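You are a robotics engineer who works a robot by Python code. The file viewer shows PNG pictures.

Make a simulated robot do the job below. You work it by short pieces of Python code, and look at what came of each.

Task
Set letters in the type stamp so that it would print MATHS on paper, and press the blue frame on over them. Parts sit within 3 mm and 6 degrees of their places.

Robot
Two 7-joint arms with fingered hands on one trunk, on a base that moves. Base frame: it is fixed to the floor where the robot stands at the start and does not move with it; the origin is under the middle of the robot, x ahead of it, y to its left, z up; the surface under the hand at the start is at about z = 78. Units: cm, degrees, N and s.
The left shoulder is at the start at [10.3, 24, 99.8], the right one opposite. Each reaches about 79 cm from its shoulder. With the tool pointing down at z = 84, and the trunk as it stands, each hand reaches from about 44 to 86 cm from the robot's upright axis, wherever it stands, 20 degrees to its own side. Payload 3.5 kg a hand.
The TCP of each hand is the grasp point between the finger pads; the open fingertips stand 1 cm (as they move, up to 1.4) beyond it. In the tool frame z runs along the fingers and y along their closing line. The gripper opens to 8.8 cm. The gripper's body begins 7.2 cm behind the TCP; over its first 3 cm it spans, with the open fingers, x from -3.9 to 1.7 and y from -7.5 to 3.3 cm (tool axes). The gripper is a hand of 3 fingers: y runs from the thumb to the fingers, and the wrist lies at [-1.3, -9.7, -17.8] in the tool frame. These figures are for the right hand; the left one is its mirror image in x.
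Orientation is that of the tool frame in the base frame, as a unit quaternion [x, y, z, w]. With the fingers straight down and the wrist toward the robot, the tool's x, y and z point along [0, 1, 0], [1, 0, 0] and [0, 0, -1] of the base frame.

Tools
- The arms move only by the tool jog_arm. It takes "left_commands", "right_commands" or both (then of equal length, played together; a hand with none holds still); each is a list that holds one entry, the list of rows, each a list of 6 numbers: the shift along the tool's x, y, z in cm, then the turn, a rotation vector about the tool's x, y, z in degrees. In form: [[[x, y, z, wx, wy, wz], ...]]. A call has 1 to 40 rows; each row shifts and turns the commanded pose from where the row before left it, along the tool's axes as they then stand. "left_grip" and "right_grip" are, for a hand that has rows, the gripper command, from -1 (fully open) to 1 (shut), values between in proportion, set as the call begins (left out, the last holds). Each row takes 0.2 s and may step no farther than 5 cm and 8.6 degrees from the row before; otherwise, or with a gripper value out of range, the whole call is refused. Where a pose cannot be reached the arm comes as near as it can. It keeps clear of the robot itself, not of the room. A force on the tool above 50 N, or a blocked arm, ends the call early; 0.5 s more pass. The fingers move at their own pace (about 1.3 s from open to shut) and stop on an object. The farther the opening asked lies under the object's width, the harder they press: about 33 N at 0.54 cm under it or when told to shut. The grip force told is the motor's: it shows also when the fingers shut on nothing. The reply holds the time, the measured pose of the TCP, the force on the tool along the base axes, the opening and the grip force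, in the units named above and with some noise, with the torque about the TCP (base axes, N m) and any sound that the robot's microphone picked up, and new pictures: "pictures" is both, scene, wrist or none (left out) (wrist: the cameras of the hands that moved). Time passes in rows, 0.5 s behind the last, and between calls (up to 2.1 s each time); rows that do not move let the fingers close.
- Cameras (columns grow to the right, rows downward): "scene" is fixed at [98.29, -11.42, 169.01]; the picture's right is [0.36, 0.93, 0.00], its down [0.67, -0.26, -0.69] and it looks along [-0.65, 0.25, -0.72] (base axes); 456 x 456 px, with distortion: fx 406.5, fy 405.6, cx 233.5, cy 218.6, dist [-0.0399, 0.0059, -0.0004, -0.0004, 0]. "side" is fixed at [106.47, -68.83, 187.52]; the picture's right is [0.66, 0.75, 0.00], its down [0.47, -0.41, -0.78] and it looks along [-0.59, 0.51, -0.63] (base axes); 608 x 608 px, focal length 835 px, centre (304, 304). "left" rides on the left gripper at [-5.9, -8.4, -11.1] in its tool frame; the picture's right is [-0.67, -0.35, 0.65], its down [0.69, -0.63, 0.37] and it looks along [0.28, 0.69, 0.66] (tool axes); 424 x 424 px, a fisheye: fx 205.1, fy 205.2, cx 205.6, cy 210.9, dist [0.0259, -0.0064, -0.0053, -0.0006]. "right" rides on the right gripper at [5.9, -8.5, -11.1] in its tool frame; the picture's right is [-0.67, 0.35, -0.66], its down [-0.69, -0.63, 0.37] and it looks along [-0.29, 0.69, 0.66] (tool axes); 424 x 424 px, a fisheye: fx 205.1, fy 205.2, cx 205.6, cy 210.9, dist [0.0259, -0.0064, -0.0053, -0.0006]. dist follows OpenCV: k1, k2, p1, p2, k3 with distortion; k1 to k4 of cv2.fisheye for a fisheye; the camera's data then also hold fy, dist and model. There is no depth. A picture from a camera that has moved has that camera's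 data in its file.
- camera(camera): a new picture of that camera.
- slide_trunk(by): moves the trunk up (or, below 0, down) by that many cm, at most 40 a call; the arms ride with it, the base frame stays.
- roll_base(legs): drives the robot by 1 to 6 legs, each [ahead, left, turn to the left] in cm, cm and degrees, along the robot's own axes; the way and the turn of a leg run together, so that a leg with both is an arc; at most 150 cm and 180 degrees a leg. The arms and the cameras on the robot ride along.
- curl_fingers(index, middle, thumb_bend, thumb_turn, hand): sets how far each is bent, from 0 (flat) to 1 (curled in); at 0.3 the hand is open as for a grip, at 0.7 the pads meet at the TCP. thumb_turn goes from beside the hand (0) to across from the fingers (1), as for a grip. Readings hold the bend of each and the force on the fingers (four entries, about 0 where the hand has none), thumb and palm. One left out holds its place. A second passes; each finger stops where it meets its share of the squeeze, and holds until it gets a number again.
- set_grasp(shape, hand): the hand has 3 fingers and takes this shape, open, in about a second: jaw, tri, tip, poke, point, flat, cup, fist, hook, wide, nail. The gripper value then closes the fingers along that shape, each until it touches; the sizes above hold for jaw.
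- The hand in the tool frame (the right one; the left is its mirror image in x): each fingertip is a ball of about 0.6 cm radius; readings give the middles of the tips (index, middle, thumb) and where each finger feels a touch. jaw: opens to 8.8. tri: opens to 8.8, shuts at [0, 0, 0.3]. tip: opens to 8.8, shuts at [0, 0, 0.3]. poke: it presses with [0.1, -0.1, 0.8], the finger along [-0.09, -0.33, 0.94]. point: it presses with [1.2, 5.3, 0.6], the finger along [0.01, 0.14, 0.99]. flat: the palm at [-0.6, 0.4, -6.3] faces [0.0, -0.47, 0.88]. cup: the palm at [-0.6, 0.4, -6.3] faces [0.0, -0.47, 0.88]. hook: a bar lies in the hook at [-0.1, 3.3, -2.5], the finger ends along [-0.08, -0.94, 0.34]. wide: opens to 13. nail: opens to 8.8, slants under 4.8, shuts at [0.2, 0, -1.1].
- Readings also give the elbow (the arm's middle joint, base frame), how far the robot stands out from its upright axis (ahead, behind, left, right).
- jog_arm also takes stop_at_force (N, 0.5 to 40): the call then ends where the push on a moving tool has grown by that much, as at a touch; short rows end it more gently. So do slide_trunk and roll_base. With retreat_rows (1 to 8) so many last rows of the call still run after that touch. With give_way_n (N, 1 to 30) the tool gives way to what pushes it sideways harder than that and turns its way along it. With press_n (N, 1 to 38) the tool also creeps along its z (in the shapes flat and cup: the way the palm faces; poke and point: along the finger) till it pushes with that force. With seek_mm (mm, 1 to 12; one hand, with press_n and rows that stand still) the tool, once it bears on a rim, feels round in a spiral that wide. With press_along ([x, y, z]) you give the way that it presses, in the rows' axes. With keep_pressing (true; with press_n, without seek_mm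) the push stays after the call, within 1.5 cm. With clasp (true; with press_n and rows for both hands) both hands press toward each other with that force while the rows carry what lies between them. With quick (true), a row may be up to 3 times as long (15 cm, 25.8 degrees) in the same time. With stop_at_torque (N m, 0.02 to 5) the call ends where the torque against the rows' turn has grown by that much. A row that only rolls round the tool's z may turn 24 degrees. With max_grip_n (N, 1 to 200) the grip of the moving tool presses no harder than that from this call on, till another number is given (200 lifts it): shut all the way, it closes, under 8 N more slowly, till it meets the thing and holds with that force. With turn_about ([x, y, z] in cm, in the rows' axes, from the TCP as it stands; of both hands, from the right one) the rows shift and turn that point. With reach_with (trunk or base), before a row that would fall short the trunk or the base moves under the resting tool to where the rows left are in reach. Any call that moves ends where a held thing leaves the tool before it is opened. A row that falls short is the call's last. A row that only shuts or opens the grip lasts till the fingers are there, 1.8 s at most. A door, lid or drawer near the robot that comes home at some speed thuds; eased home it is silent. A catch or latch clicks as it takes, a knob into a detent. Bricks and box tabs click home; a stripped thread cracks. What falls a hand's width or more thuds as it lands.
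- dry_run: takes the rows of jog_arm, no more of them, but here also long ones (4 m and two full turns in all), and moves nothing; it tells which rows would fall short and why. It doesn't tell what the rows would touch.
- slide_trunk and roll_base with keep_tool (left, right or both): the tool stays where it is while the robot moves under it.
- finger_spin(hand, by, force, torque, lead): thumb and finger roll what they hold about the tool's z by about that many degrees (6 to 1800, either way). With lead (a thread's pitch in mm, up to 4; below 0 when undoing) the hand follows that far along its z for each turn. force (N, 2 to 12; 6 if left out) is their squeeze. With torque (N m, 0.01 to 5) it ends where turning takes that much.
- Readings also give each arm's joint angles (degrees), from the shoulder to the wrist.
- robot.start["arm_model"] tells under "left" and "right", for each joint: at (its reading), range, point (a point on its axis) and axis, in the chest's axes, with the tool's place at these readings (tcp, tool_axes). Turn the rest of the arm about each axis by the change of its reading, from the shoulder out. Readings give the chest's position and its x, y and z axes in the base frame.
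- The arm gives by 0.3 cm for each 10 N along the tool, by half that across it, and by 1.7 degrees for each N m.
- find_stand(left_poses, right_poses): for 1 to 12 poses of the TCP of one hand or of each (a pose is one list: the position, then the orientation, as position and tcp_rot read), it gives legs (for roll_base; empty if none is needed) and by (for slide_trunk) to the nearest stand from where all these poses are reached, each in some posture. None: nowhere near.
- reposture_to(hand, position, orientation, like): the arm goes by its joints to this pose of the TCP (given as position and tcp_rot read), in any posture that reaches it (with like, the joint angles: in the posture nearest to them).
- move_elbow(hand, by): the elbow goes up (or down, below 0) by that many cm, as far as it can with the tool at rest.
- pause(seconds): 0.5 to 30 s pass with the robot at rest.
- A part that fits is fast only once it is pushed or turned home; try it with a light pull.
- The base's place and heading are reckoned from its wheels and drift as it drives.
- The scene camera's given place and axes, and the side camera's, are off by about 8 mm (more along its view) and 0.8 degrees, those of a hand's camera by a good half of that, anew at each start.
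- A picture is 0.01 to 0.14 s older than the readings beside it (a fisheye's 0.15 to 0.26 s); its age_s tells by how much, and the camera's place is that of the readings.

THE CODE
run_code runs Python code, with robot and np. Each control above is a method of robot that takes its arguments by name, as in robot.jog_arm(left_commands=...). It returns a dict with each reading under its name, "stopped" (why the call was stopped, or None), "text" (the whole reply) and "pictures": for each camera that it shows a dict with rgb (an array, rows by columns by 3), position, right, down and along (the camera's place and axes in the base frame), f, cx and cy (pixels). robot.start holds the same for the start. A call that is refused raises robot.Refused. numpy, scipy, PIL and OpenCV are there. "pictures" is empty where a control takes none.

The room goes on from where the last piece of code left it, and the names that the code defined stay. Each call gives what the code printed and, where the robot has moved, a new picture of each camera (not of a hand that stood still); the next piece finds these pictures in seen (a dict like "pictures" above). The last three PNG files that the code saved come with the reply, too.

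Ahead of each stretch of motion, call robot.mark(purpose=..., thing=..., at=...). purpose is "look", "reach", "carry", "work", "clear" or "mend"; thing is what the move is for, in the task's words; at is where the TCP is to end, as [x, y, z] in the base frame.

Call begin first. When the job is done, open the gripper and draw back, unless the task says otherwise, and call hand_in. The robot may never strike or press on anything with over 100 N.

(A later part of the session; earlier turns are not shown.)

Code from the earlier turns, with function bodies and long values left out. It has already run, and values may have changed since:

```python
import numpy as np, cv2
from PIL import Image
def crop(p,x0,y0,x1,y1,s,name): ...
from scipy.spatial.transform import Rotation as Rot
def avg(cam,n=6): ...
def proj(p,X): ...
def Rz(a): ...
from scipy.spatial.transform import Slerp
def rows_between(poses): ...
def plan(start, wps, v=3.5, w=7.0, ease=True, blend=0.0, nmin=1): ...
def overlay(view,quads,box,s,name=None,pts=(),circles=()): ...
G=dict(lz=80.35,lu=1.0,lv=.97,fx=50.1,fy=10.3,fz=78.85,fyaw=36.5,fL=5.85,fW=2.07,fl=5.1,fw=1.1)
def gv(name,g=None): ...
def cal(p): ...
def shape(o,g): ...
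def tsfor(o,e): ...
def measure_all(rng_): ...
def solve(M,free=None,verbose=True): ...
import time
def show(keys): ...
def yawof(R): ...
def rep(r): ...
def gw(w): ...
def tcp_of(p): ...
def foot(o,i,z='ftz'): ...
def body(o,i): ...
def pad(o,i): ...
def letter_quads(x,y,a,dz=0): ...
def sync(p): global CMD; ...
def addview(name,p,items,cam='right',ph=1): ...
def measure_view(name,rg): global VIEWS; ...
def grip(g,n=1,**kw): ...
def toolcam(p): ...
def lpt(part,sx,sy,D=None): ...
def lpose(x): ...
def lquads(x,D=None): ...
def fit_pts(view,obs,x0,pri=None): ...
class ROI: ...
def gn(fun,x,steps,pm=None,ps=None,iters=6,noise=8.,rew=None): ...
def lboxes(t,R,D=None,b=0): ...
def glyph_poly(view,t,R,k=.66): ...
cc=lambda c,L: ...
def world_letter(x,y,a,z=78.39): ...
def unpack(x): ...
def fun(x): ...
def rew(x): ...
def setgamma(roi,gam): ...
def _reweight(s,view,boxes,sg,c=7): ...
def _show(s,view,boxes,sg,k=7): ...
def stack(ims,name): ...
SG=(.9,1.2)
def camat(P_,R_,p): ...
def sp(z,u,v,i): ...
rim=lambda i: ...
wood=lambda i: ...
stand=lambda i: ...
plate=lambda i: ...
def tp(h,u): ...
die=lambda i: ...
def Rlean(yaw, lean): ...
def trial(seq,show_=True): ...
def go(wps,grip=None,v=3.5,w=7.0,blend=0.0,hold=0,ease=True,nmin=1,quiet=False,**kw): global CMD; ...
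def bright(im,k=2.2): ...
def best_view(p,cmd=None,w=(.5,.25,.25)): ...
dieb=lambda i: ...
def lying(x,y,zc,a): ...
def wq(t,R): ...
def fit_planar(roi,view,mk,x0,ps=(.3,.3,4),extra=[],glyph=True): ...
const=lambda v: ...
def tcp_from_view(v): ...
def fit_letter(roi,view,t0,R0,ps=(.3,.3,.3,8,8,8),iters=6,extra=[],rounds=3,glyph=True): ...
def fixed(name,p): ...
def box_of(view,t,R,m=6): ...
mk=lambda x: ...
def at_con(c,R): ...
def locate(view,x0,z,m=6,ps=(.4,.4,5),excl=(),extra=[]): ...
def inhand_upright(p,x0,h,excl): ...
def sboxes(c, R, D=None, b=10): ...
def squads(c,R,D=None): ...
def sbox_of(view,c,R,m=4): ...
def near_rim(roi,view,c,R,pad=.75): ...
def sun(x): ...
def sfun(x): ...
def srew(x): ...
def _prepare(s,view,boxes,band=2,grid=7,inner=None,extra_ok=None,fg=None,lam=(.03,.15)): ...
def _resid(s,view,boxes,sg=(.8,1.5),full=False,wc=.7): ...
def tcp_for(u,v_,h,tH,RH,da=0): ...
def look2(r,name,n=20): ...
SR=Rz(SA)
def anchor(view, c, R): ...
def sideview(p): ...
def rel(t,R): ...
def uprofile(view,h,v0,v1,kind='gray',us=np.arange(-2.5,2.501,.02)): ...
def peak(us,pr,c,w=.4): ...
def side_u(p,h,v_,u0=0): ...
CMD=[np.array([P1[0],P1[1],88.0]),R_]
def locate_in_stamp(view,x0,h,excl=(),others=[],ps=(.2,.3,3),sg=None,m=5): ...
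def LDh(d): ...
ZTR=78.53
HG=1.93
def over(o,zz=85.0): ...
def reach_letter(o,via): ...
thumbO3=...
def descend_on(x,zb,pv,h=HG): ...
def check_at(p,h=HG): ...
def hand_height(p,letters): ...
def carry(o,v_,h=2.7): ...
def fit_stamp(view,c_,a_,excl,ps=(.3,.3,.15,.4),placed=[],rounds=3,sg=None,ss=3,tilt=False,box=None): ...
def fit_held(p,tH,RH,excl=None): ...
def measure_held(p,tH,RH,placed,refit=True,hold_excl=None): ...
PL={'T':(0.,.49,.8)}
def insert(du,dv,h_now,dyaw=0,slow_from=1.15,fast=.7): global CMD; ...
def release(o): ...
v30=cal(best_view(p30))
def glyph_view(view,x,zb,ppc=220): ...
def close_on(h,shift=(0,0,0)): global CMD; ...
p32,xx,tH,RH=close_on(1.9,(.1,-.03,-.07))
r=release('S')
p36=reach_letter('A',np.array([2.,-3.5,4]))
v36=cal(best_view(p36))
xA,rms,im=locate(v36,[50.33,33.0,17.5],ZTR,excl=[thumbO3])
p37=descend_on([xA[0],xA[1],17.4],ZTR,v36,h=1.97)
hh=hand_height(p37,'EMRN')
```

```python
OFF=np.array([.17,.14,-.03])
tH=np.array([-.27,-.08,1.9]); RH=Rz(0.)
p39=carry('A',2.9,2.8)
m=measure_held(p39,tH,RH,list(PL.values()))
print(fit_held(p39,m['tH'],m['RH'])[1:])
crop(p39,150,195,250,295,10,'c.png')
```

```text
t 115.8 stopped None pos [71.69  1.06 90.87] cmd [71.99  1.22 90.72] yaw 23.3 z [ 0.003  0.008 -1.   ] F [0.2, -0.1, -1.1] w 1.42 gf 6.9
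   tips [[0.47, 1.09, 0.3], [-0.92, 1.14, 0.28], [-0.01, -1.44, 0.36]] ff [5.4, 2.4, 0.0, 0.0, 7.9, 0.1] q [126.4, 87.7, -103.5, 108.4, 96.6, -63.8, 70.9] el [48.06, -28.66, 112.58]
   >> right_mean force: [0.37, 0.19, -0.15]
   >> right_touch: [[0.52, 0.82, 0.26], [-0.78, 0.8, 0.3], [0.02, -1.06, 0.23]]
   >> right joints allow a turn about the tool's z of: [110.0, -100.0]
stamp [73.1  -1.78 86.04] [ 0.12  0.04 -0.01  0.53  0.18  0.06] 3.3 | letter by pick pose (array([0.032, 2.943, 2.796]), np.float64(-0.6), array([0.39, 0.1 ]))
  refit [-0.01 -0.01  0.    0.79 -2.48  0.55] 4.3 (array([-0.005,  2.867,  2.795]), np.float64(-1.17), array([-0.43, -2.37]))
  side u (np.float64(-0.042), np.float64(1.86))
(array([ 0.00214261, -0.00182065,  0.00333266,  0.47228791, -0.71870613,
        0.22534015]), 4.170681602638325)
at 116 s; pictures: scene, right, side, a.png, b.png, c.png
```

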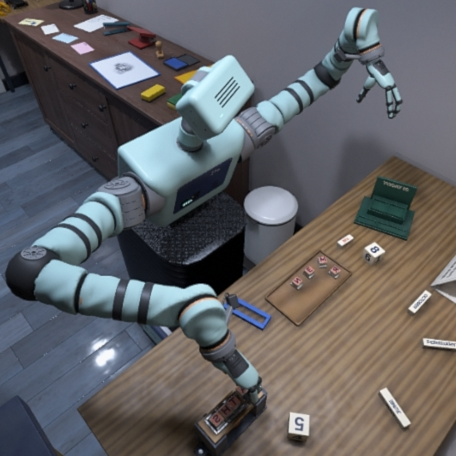

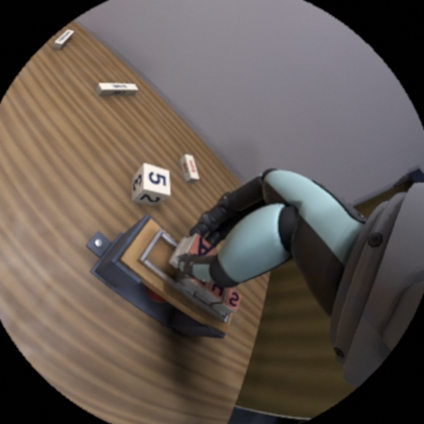

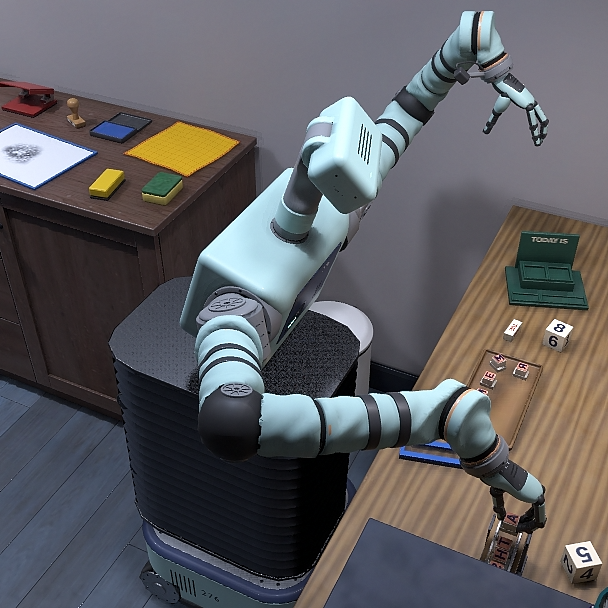

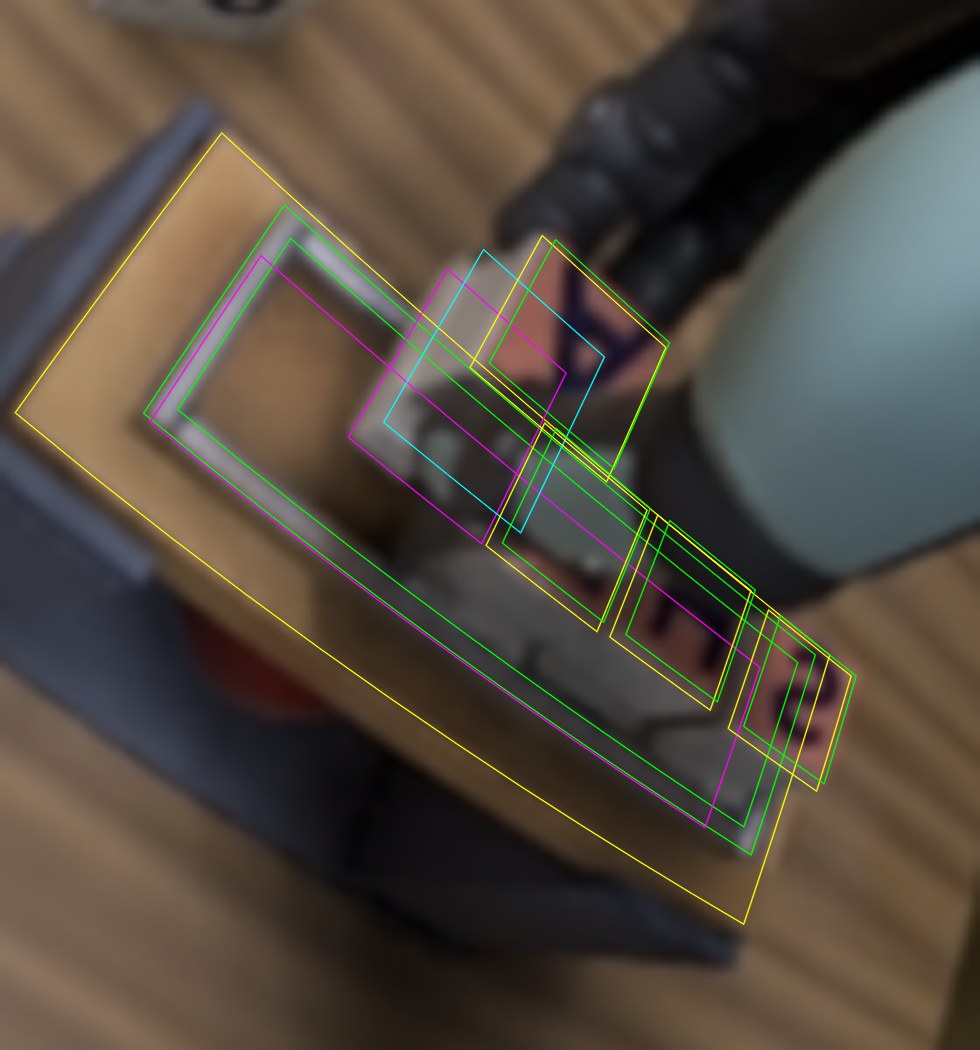

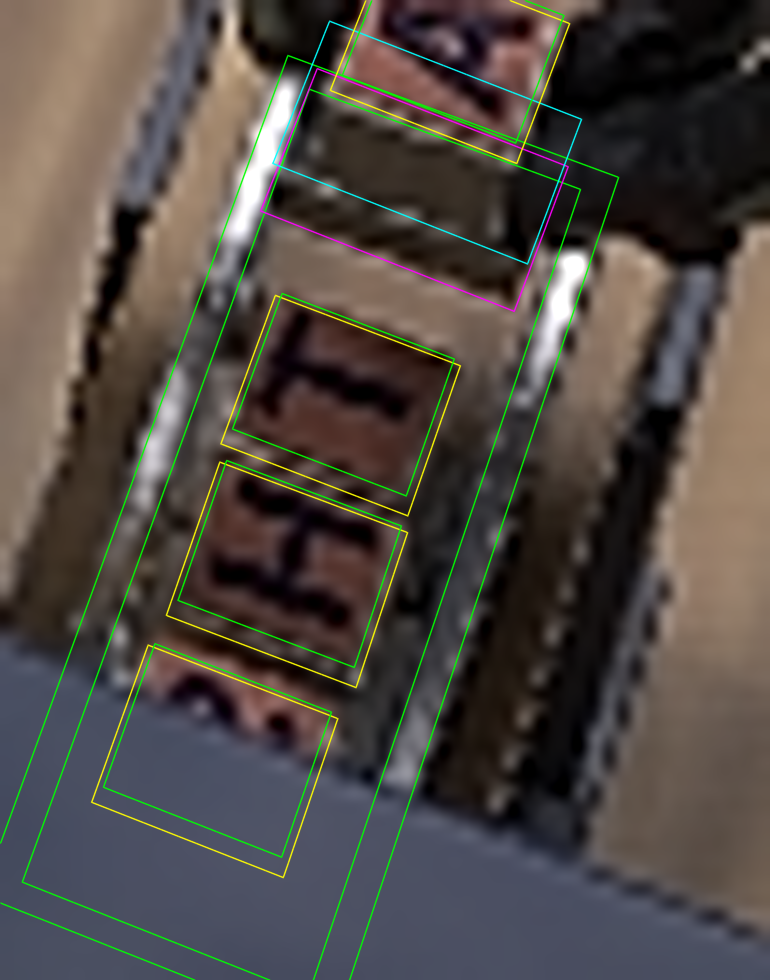

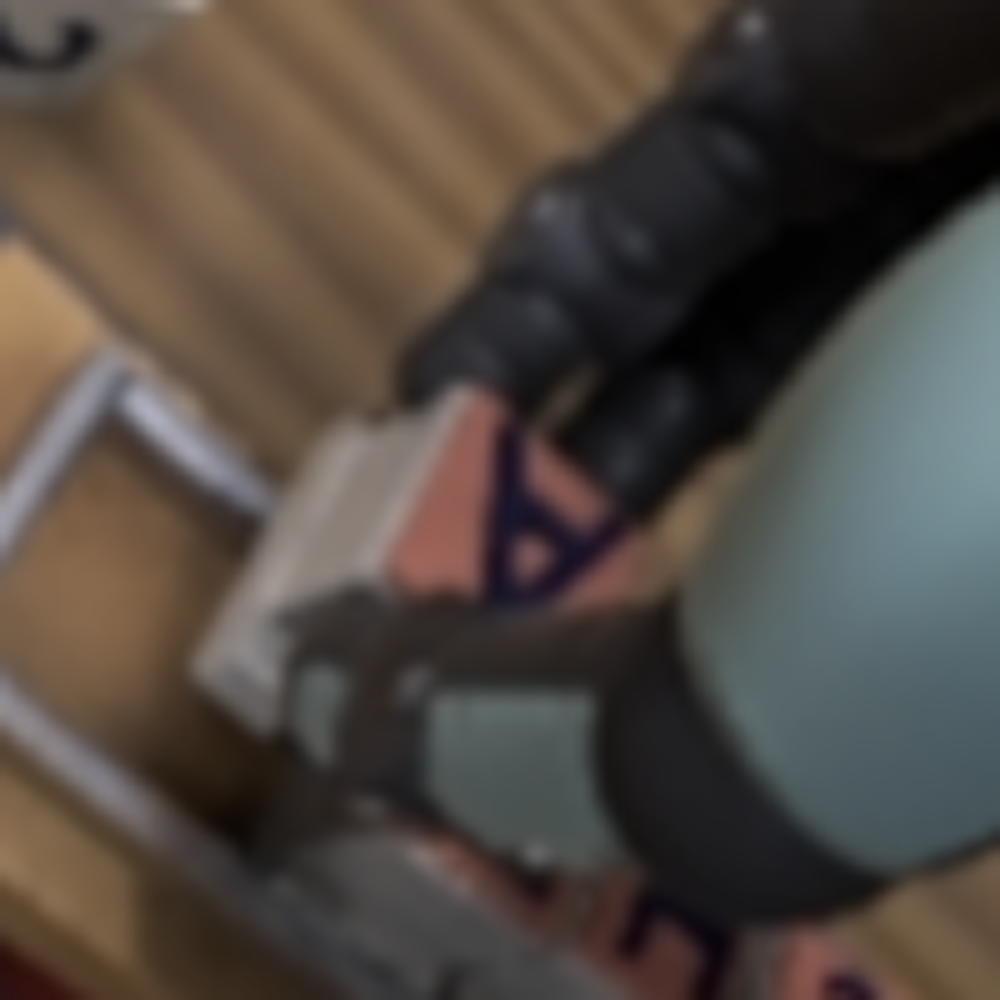

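```python
p40=insert(.03,-.05,2.8,dyaw=.5)
m=measure_held(p40,m['tH'],m['RH'],list(PL.values()),refit=False)
FD=dict(L=5.82,W=2.1,l=5.1,w=1.05,pt=.35,H=1.15,sk=.3)
def fboxes(c,R,D=None,b=40):
    # c: middle of the top face; R columns: across, along, up
    D=D or FD; out=[]
    for i,s_ in enumerate((1,-1)):
        out.append((b+i,c+R@[s_*(D['W']+D['w'])/2,0,-D['pt']/2],R,np.array([(D['W']-D['w'])/2,D['L'],D['pt']/2])))
        out.append((b+2+i,c+R@[0,s_*(D['L']+D['l'])/2,-D['pt']/2],R,np.array([D['w'],(D['L']-D['l'])/2,D['pt']/2])))
        hs=(D['H']-D['pt'])/2
        out.append((b+4+i,c+R@[s_*(D['W']-D['sk']/2),0,-D['pt']-hs],R,np.array([D['sk']/2,D['L'],hs])))
        out.append((b+6+i,c+R@[0,s_*(D['L']-D['sk']/2),-D['pt']-hs],R,np.array([D['W']-D['sk'],D['sk']/2,hs])))
    return out
def fquads(c,R,D=None):
    D=D or FD; f=lambda u,v,z:np.array([c+R@[a*u,b*v,z] for a,b in[(1,-1),(1,1),(-1,1),(-1,-1)]])
    return [(f(D['W'],D['L'],0),0),(f(D['w'],D['l'],0),0),(f(D['W'],D['L'],-D['H']),3)]
def fbox_of(view,c,R,m=5):
    uv=np.concatenate([proj(view,np.concatenate([C,(C+np.roll(C,1,0))/2])) for C,_ in fquads(c,R)]); b=np.r_[np.floor(uv.min(0))-m,np.ceil(uv.max(0))+m]; H,W=view['rgb'].shape[:2]
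    return np.clip(b,0,[W,H,W,H])
def circle_ok(roi):
    yy,xx_=np.mgrid[roi.box[1]:roi.box[3],roi.box[0]:roi.box[2]]; roi.ok&=np.hypot(xx_-205.6,yy-210.9)<228
Fc=np.array([G['fx'],G['fy'],79.1]); Fa=G['fyaw']+90
fv=[gv('r2'),gv('r3'),cal(best_view(p32)),v30,gv('r7')]
fro=[]
for v in fv:
    roi=ROI(v,fbox_of(v,Fc,Rz(Fa)),ss=3,excl=[thumbO3]); setgamma(roi,2.2); circle_ok(roi); fro.append(roi)
fk_=['L','W','l','w','pt','H']
def fun_(x):
    D=dict(FD); D.update(zip(fk_,x[:6])); return D,[(fro[i],v,Fc+x[6+4*i:9+4*i],Rz(Fa+x[9+4*i])) for i,v in enumerate(fv)]
def ffun(x):
    D,out=fun_(x); return np.concatenate([roi.resid(v,fboxes(c,R,D),SG) for roi,v,c,R in out])
def frew(x):
    D,out=fun_(x); return [round(roi.reweight(v,fboxes(c,R,D),SG),1) for roi,v,c,R in out]
xf=np.r_[[FD[k] for k in fk_],np.zeros(4*len(fv))]; pmf=xf.copy()
t0=time.time()
for i in range(len(fv)):
    idx=np.arange(6+4*i,10+4*i); roi=fro[i]
    def one(y): return fboxes(Fc+y[:3],Rz(Fa+y[3]))
    y=np.zeros(4)
    for k in range(2):
        roi.prepare(fv[i],one(y),grid=9,fg=18,lam=(.01,.02),band=3-k)
        y,sd=gn(lambda y:roi.resid(fv[i],one(y),SG),y,[.03,.03,.05,.3],np.zeros(4),[.2,.2,.02,.5],5,rew=lambda y:roi.reweight(fv[i],one(y),SG))
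    xf[idx]=y; print(i,y.round(2),time.time()-t0)
```

```text
t 119.1 stopped stopped in row 8 (right hand): the force on the tool changed by as much as was asked; the commanded pose now lies on the row's line, as far along as the tool got pos [71.88  1.04 88.2 ] cmd [72.03  1.19 88.2 ] yaw 23.7 z [ 0.002  0.003 -1.   ] F [0.1, -0.1, 0.5] w 1.4 gf 7.5
   tips [[0.5, 1.21, 0.33], [-0.92, 1.14, 0.28], [-0.01, -1.44, 0.36]] ff [5.0, 2.3, 0.0, 0.0, 7.7, 0.0] q [125.7, 87.1, -106.9, 109.1, 92.4, -59.3, 71.7] el [48.81, -28.51, 111.74]
   >> right_touch: [[0.52, 0.75, 0.3], [-0.93, 0.79, 0.27], [-0.03, -1.05, 0.34]]
   >> right joints allow a turn about the tool's z of: [110.0, -110.0]
   >> stopped in row 8 (right hand): the force on the tool changed by as much as was asked; the commanded pose now lies on the row's line, as far along as the tool got
expected floor at TCP z 88.04 stopped at 88.2
stamp [73.09 -1.8  86.17] [ 0.11  0.02  0.12 -0.09 -0.01  0.12] 3.3 | letter by pick pose (array([2.000e-03, 2.805e+00, 1.620e-01]), np.float64(-0.13), array([-0.45, -2.31]))
  side u (np.float64(0.035), np.float64(1.86))
0 [ 0.   -0.   -0.05 -0.06] 4.37693190574646
1 [ 0.   -0.    0.   -0.01] 8.940555095672607
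2 [ 0.1  -0.05  0.11  0.7 ] 14.269863605499268
3 [ 0.11 -0.07  0.02  0.59] 19.633169412612915
4 [-0.02 -0.01 -0.    0.  ] 22.188981533050537
at 119 s; pictures: scene, right, side, a.png, b.png
```

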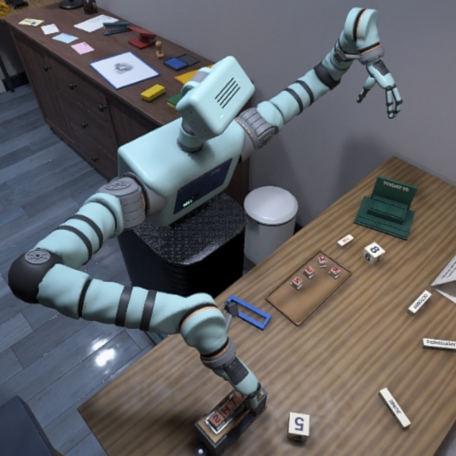

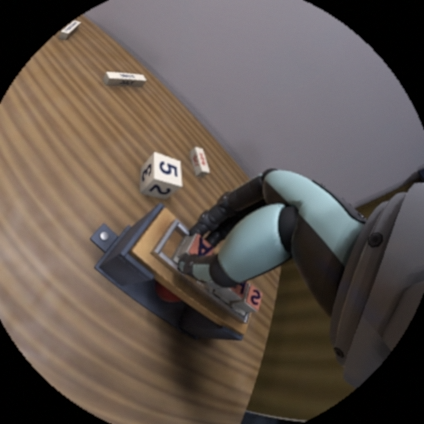

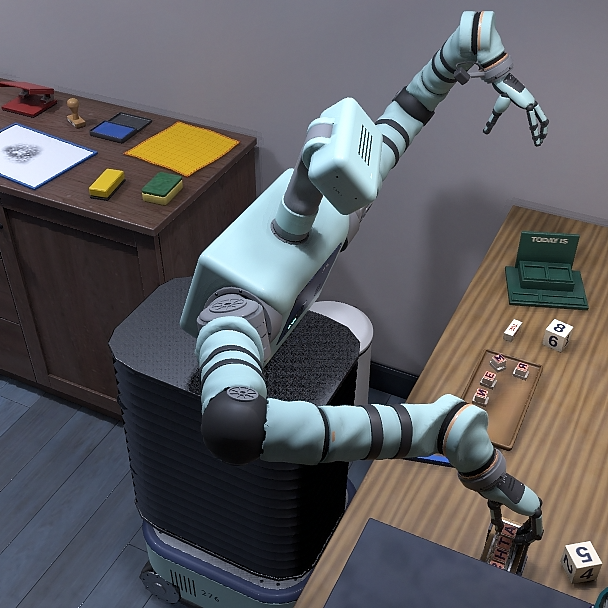

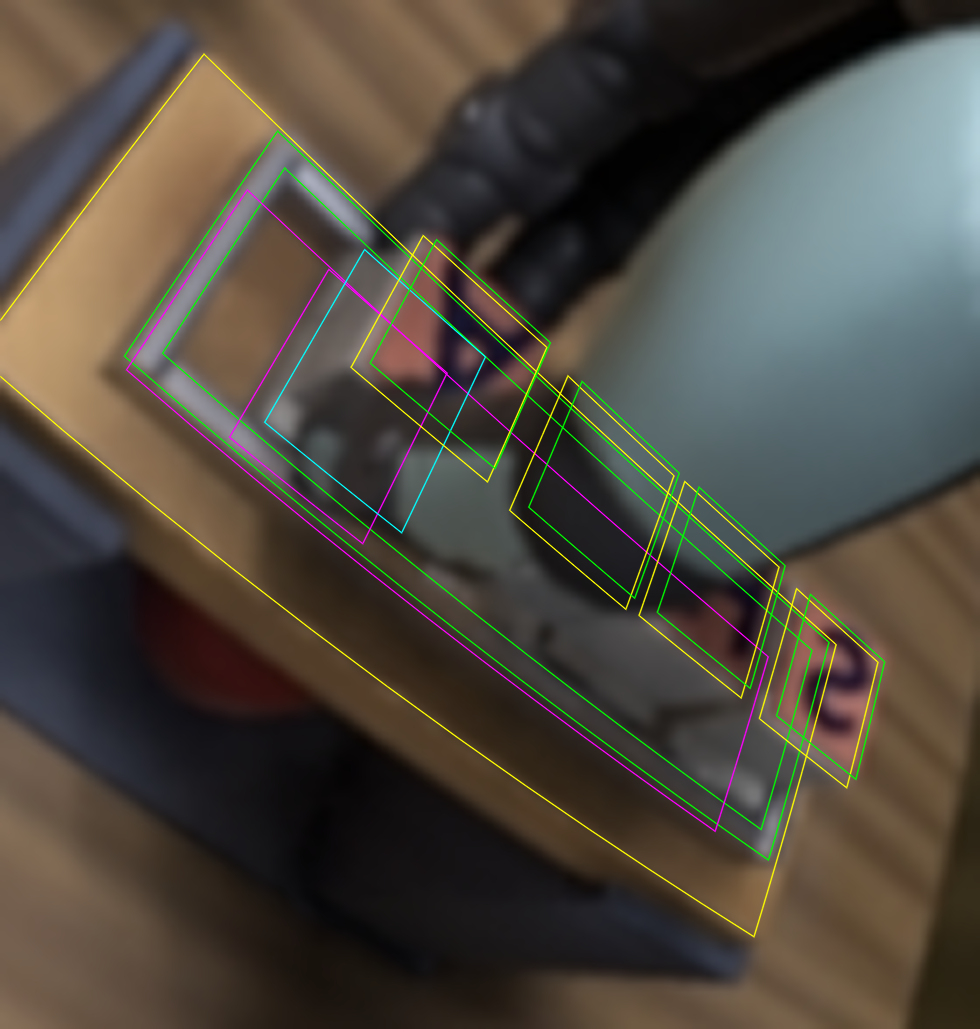

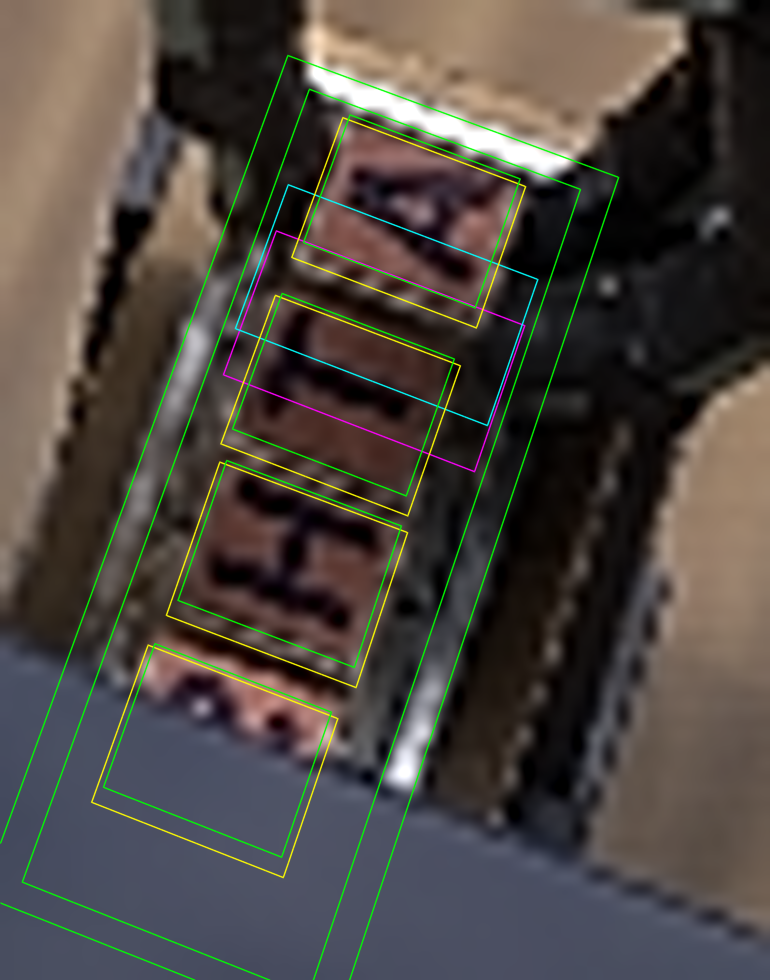

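```python
stepsf=np.r_[[.025]*4,.04,.04,np.tile([.03,.03,.05,.3],len(fv))]; psf=np.r_[[.3]*6,np.tile([.2,.2,.01,.5],len(fv))]
t0=time.time()
for k in range(2):
    D,out=fun_(xf)
    for roi,v,c,R in out: roi.prepare(v,fboxes(c,R,D),grid=9,fg=18,lam=(.01,.02))
    xf,sd=gn(ffun,xf,stepsf,pmf,psf,3,rew=frew); print(dict(zip(fk_,xf[:6].round(3).tolist())),frew(xf),time.time()-t0)
print(xf[6:].reshape(-1,4).round(2))
D,out=fun_(xf); stack([roi.show(v,fboxes(c,R,D),SG,3) for roi,v,c,R in out],'a.png')
```

```text
{'L': 5.793, 'W': 2.082, 'l': 5.148, 'w': 1.055, 'pt': 0.409, 'H': 1.178} [3.4, 3.5, 3.1, 3.2, 3.0] 80.28275966644287
{'L': 5.795, 'W': 2.083, 'l': 5.149, 'w': 1.055, 'pt': 0.425, 'H': 1.179} [3.4, 3.7, 3.0, 3.2, 3.0] 151.6311047077179
[[-0.   -0.   -0.01 -0.  ]
 [-0.   -0.01  0.02 -0.03]
 [ 0.11 -0.12  0.05  0.67]
 [ 0.11 -0.09  0.    0.56]
 [-0.02 -0.02  0.01  0.07]]
at 119 s; pictures: a.png
```

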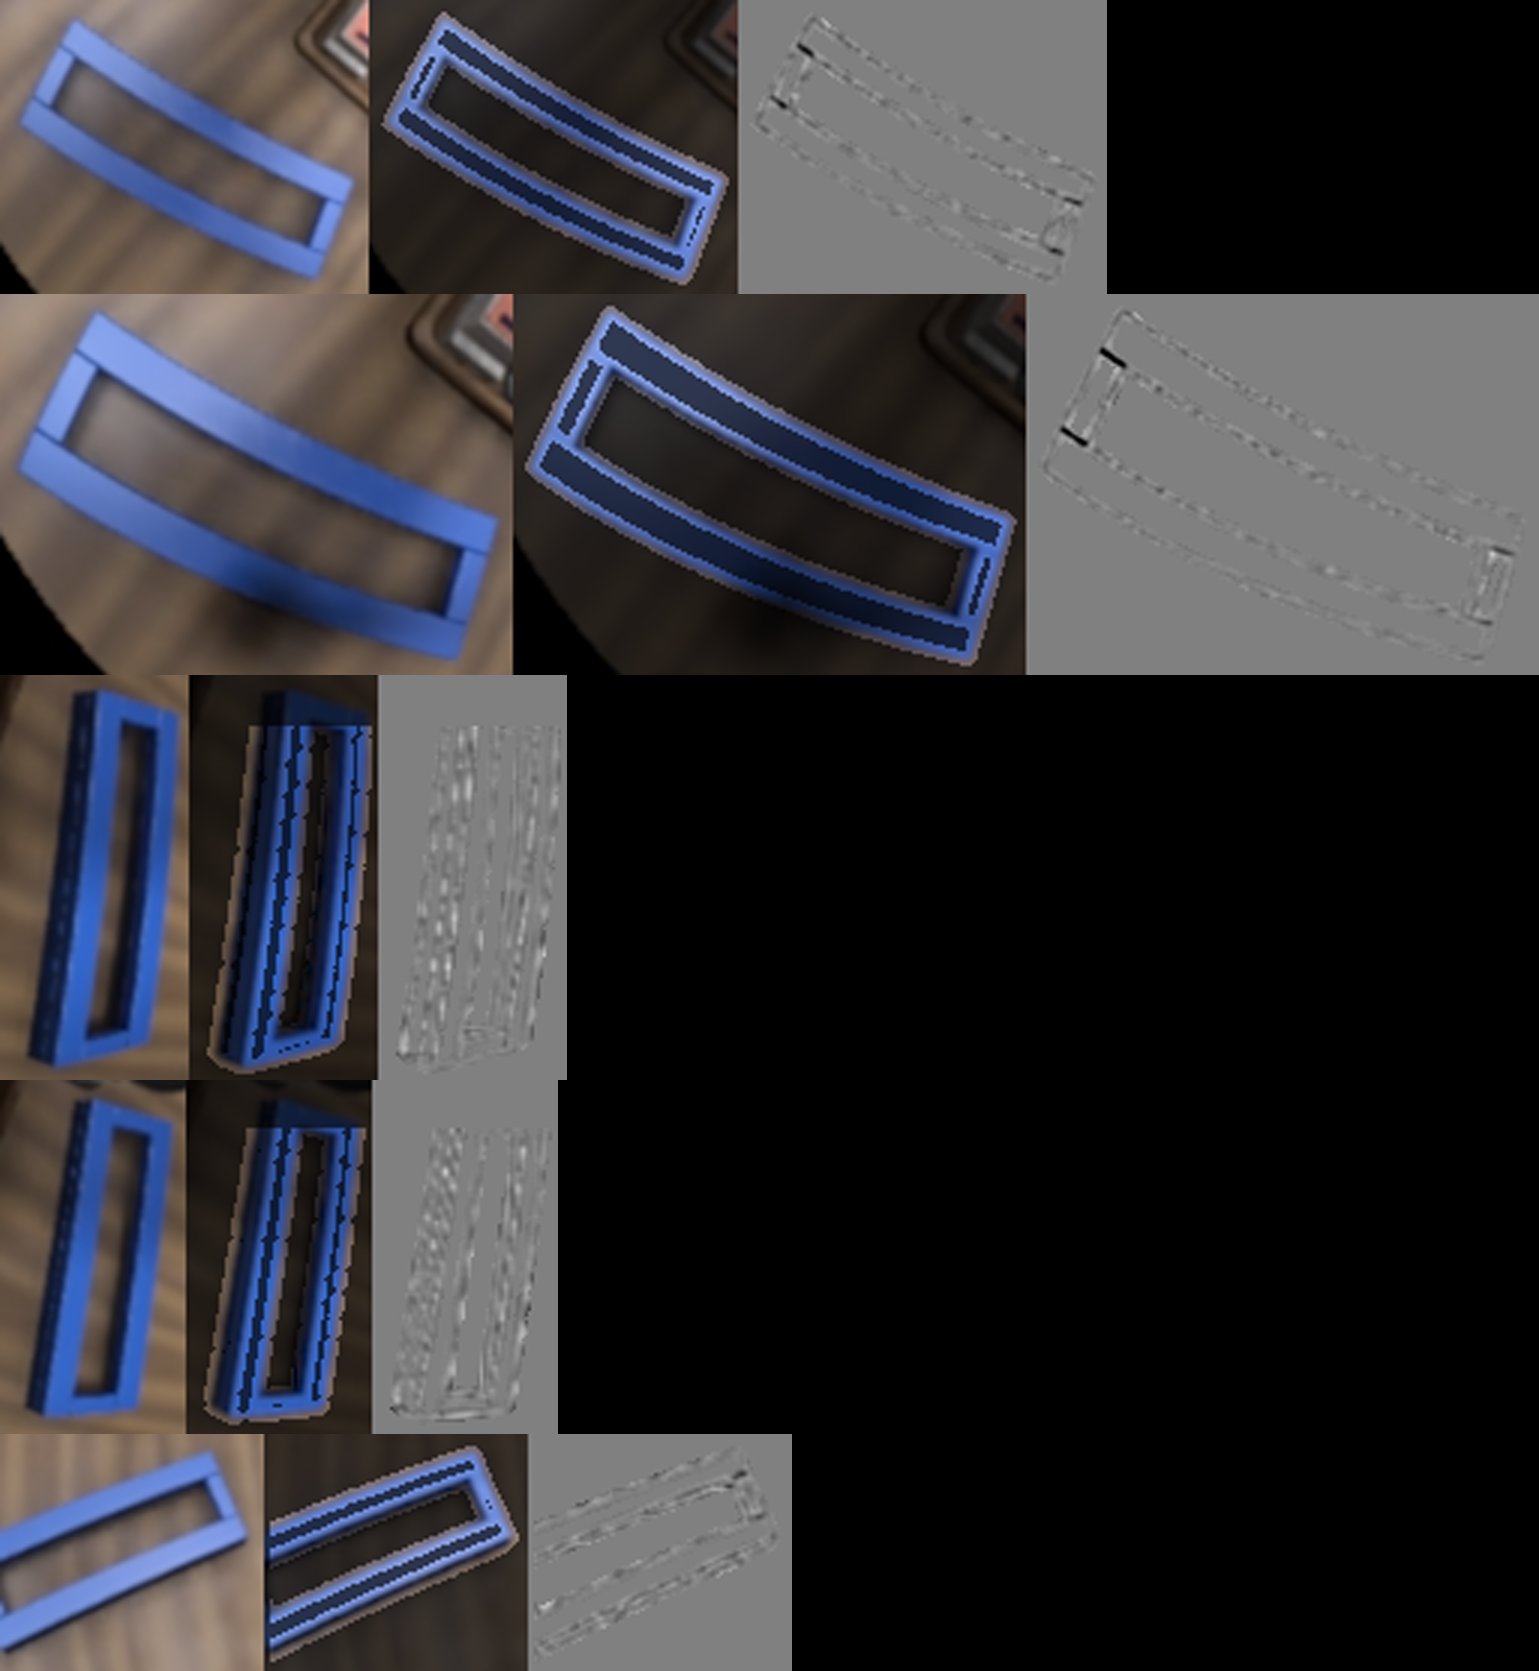

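```python
FD.update(L=5.795,W=2.083,l=5.149,w=1.055,pt=.41,H=1.18)
CMD[0][2]=88.12
robot.mark(purpose="work",thing="letter A",at=(CMD[0]+SR@[0,-.88,0]).round(1).tolist())
P0=CMD[0].copy(); Rk=CMD[1].copy()
r=go([(P0+SR@[0,-.1,.06],Rk),(P0+SR@[0,-.88,.06],Rk)],v=.12,ease=False,stop_at_force=2.5,hold=2)
if r['stopped']: CMD=[P0+SR@[0,-.85,.06],Rk]
p41=look2(r,'slid',20)
PL['T']=(-.02,-.08,0); PL['H']=(.03,-2.08,0); PL['S']=(-.03,-4.08,0)
m=measure_held(p41,m['tH'],m['RH'],list(PL.values()),refit=False)
```

```text
t 121.2 stopped None pos [72.31  0.31 88.1 ] cmd [72.38  0.38 88.18] yaw 23.7 z [ 0.002  0.003 -1.   ] F [-0.5, 0.1, 0.2] w 1.4 gf 6.8
   tips [[0.5, 1.2, 0.42], [-0.92, 1.14, 0.28], [0.17, -1.46, 0.3]] ff [5.2, 2.0, 0.0, 0.1, 7.2, 0.1] q [125.3, 88.1, -106.8, 108.6, 92.9, -58.8, 69.8] el [48.8, -28.75, 111.84]
   >> right_mean force: [0.19, -0.15, 0.01]
   >> right_touch: [[0.51, 0.75, 0.33], [-0.86, 0.72, 0.33], [0.09, -1.07, 0.26]]
   >> right joints allow a turn about the tool's z of: [110.0, -100.0]
stamp [73.16 -1.84 86.02] [ 0.16 -0.04 -0.03 -0.15  0.01  0.05] 3.9 | letter by pick pose (array([-0.017,  1.973,  0.207]), np.float64(-0.03), array([-0.53, -2.33]))
  side u (np.float64(0.053), np.float64(1.87))
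at 121 s; pictures: scene, right, side, a.png, b.png
```

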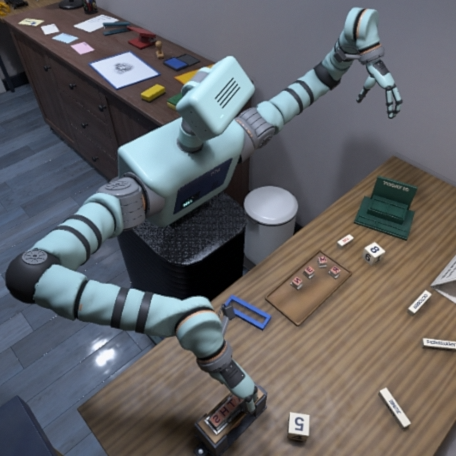

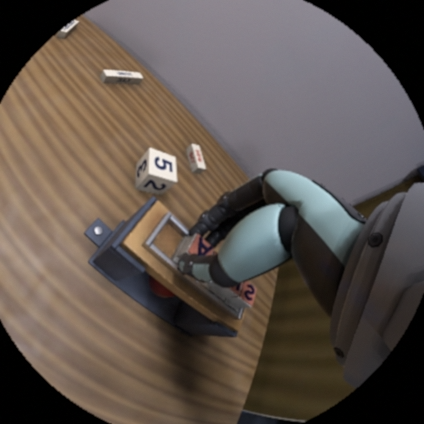

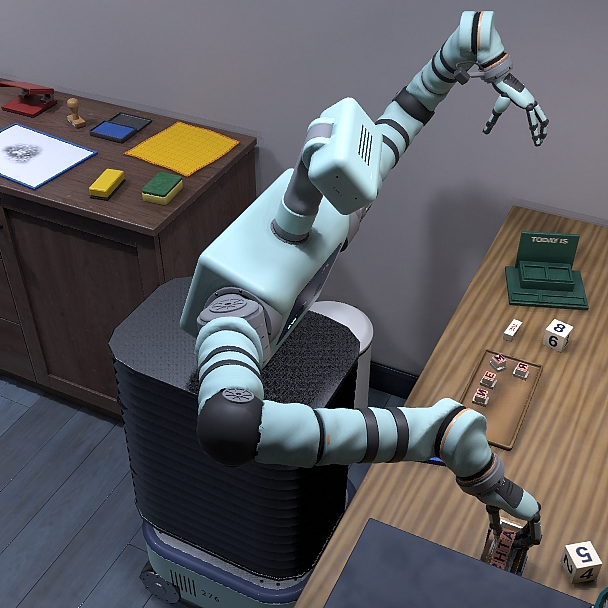

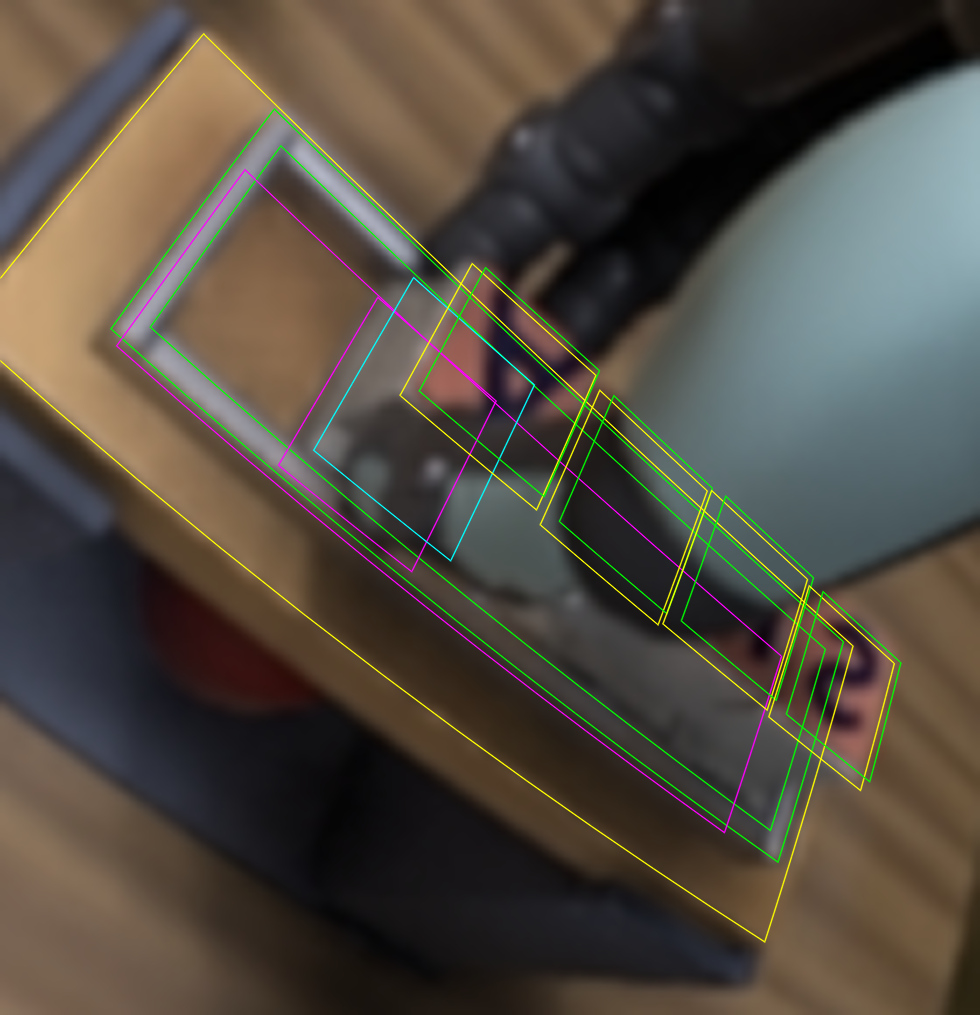

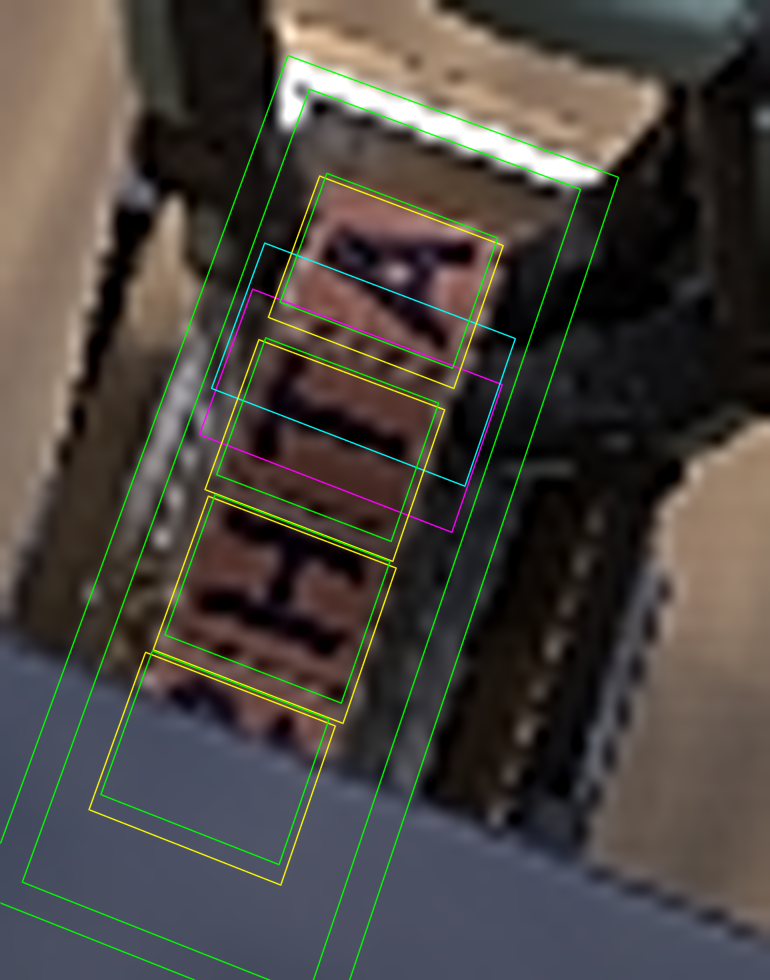

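```python
P0=CMD[0].copy()
r=go([(P0+SR@[-.02,-.1,0],Rk)],v=.06,ease=False,stop_at_force=2.0,hold=2)
CMD=[P0+SR@[-.02,-.1,0],Rk]
p42=look2(r,'slid2',20)
PL['T']=(0,-.12,0); PL['H']=(.03,-2.12,0); PL['S']=(-.03,-4.12,0)
m=measure_held(p42,m['tH'],m['RH'],list(PL.values()),refit=False)
```

```text
t 122.2 stopped None pos [72.25  0.24 88.16] cmd [72.4   0.28 88.18] yaw 23.7 z [ 0.002  0.003 -1.   ] F [0.0, -0.2, 0.6] w 1.4 gf 6.4
   tips [[0.5, 1.2, 0.42], [-0.92, 1.14, 0.28], [0.17, -1.46, 0.3]] ff [5.2, 2.1, 0.1, 0.0, 7.3, 0.0] q [125.2, 88.3, -106.8, 108.7, 92.8, -58.7, 69.6] el [48.6, -29.1, 112.03]
   >> right_mean force: [-0.26, 0.52, 0.05]
   >> right_touch: [[0.42, 0.79, 0.42], [-0.87, 0.79, 0.32], [0.09, -1.12, 0.28]]
   >> right joints allow a turn about the tool's z of: [110.0, -100.0]
stamp [73.19 -1.83 86.08] [ 0.18 -0.05  0.03 -0.18  0.04  0.01] 3.4 | letter by pick pose (array([-0.049,  1.922,  0.187]), np.float64(0.01), array([-0.51, -2.3 ]))
  side u (np.float64(0.023), np.float64(1.87))
at 122 s; pictures: scene, side, a.png, b.png
```

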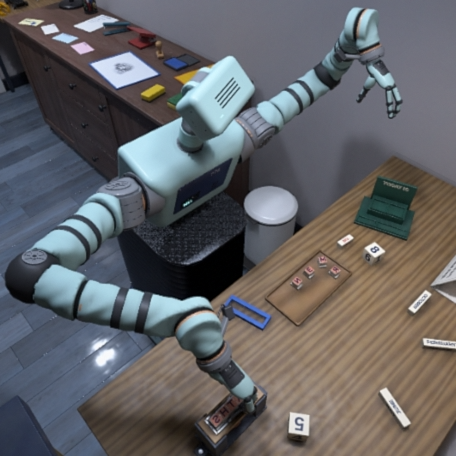

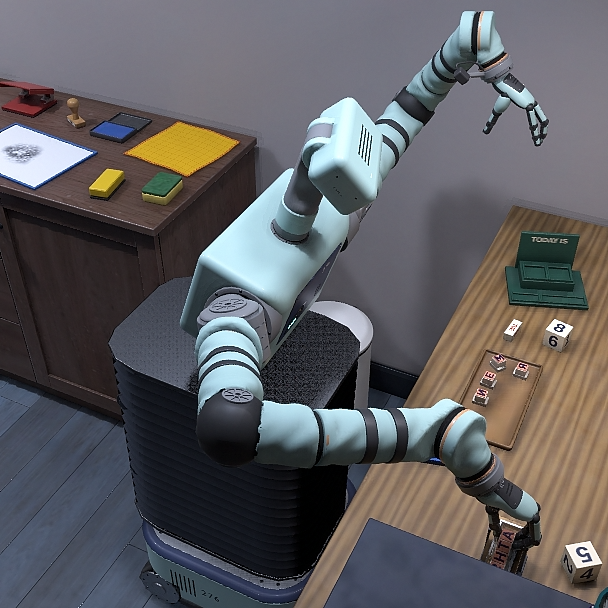

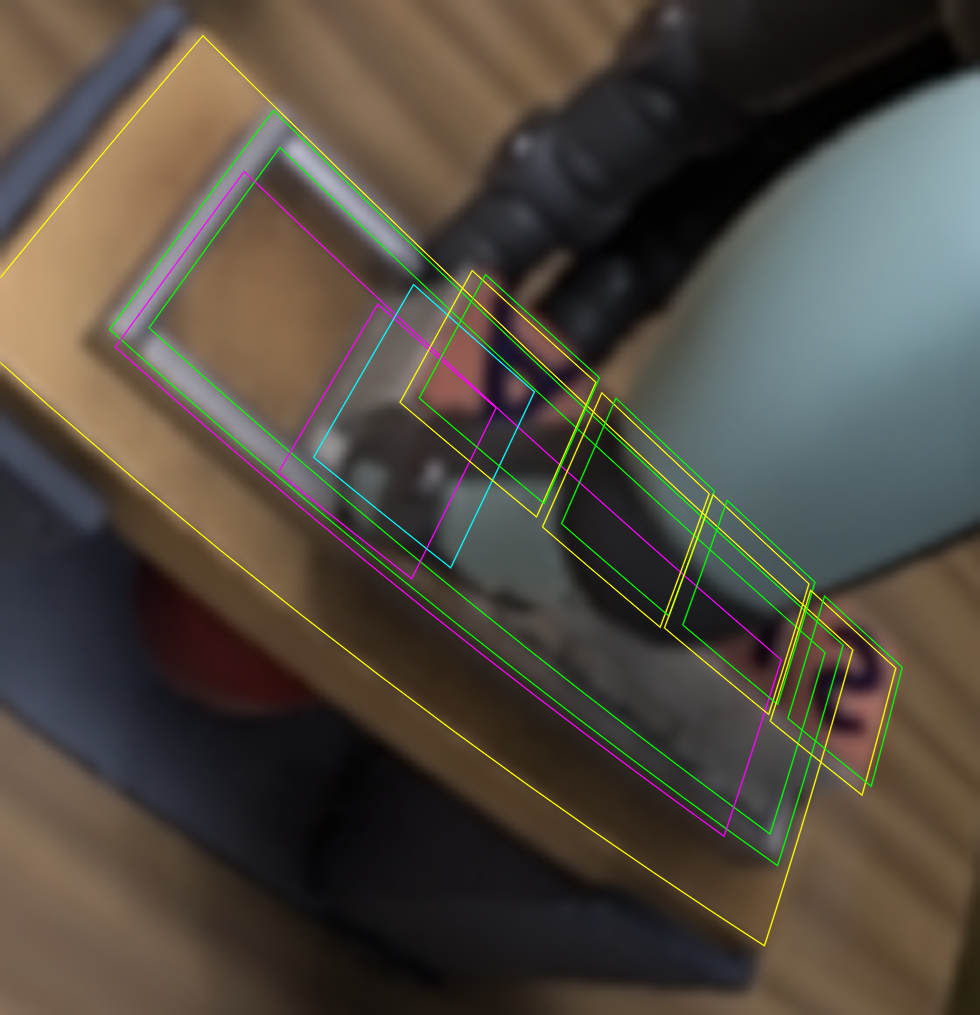

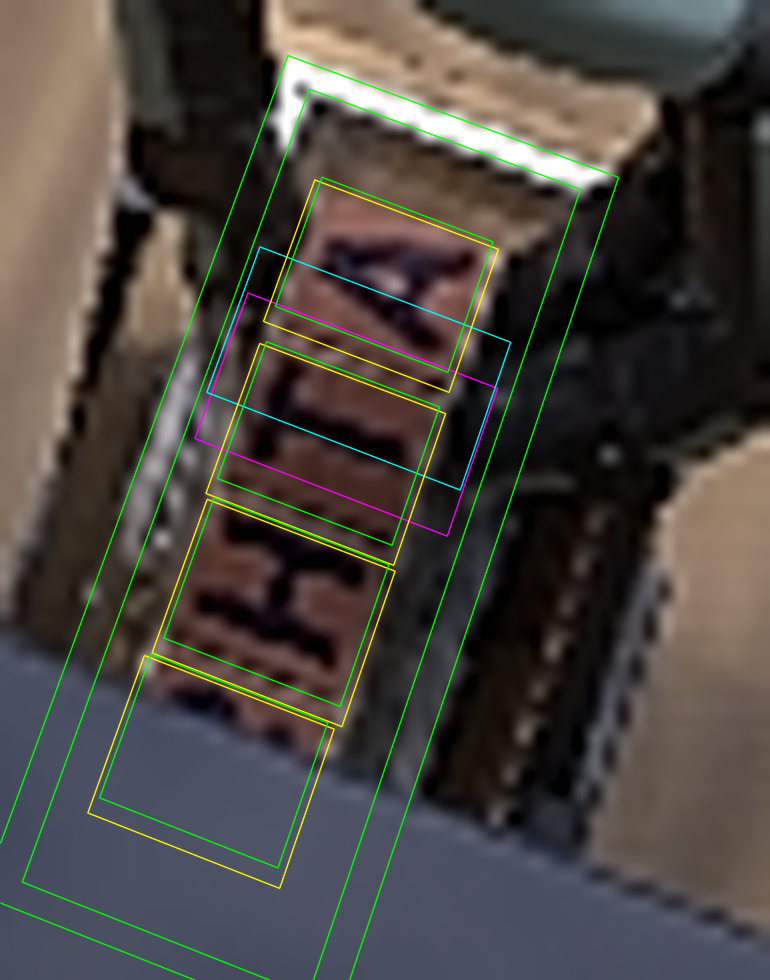

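```python
import inspect
PL['A']=(0,1.92,0); PL['T']=(0,-0.08,0); PL['H']=(0.03,-2.08,0); PL['S']=(-0.03,-4.08,0)
P_,R_=over('M'); print(P_,yawof(R_),HG)
Rm_=Slerp([0,1],Rot.from_matrix([CMD[1],R_]))(.85).as_matrix()
wps=[(CMD[0]+[0,0,3.5],CMD[1]),(P_+np.array([2.,-3.5,4]),Rm_),(P_,R_),(np.array([P_[0],P_[1],ZTR+1.95]),R_)]
rows=rows_between(plan(CMD,wps,3.5,7,blend=1)); print(len(rows))
print(robot.dry_run(right_commands=[rows])['text'])
```

```text
[43.54133466 35.41573839 85.        ] -13.093512295827852 1.93
18
right hand would fall short: row 16, 17 (row 16: the arm would meet the robot's body; short by 1.9 cm and 2.0 degrees; another posture of the arm reaches the last pose; with reach_with the robot looks for a place from which the rows are in reach)
right fingertips at the last pose, as now bent (base frame): [[44.7, 35.6, 80.2], [44.4, 34.3, 80.3], [42.0, 35.9, 80.3]]
at 122 s; pictures: scene, side
```

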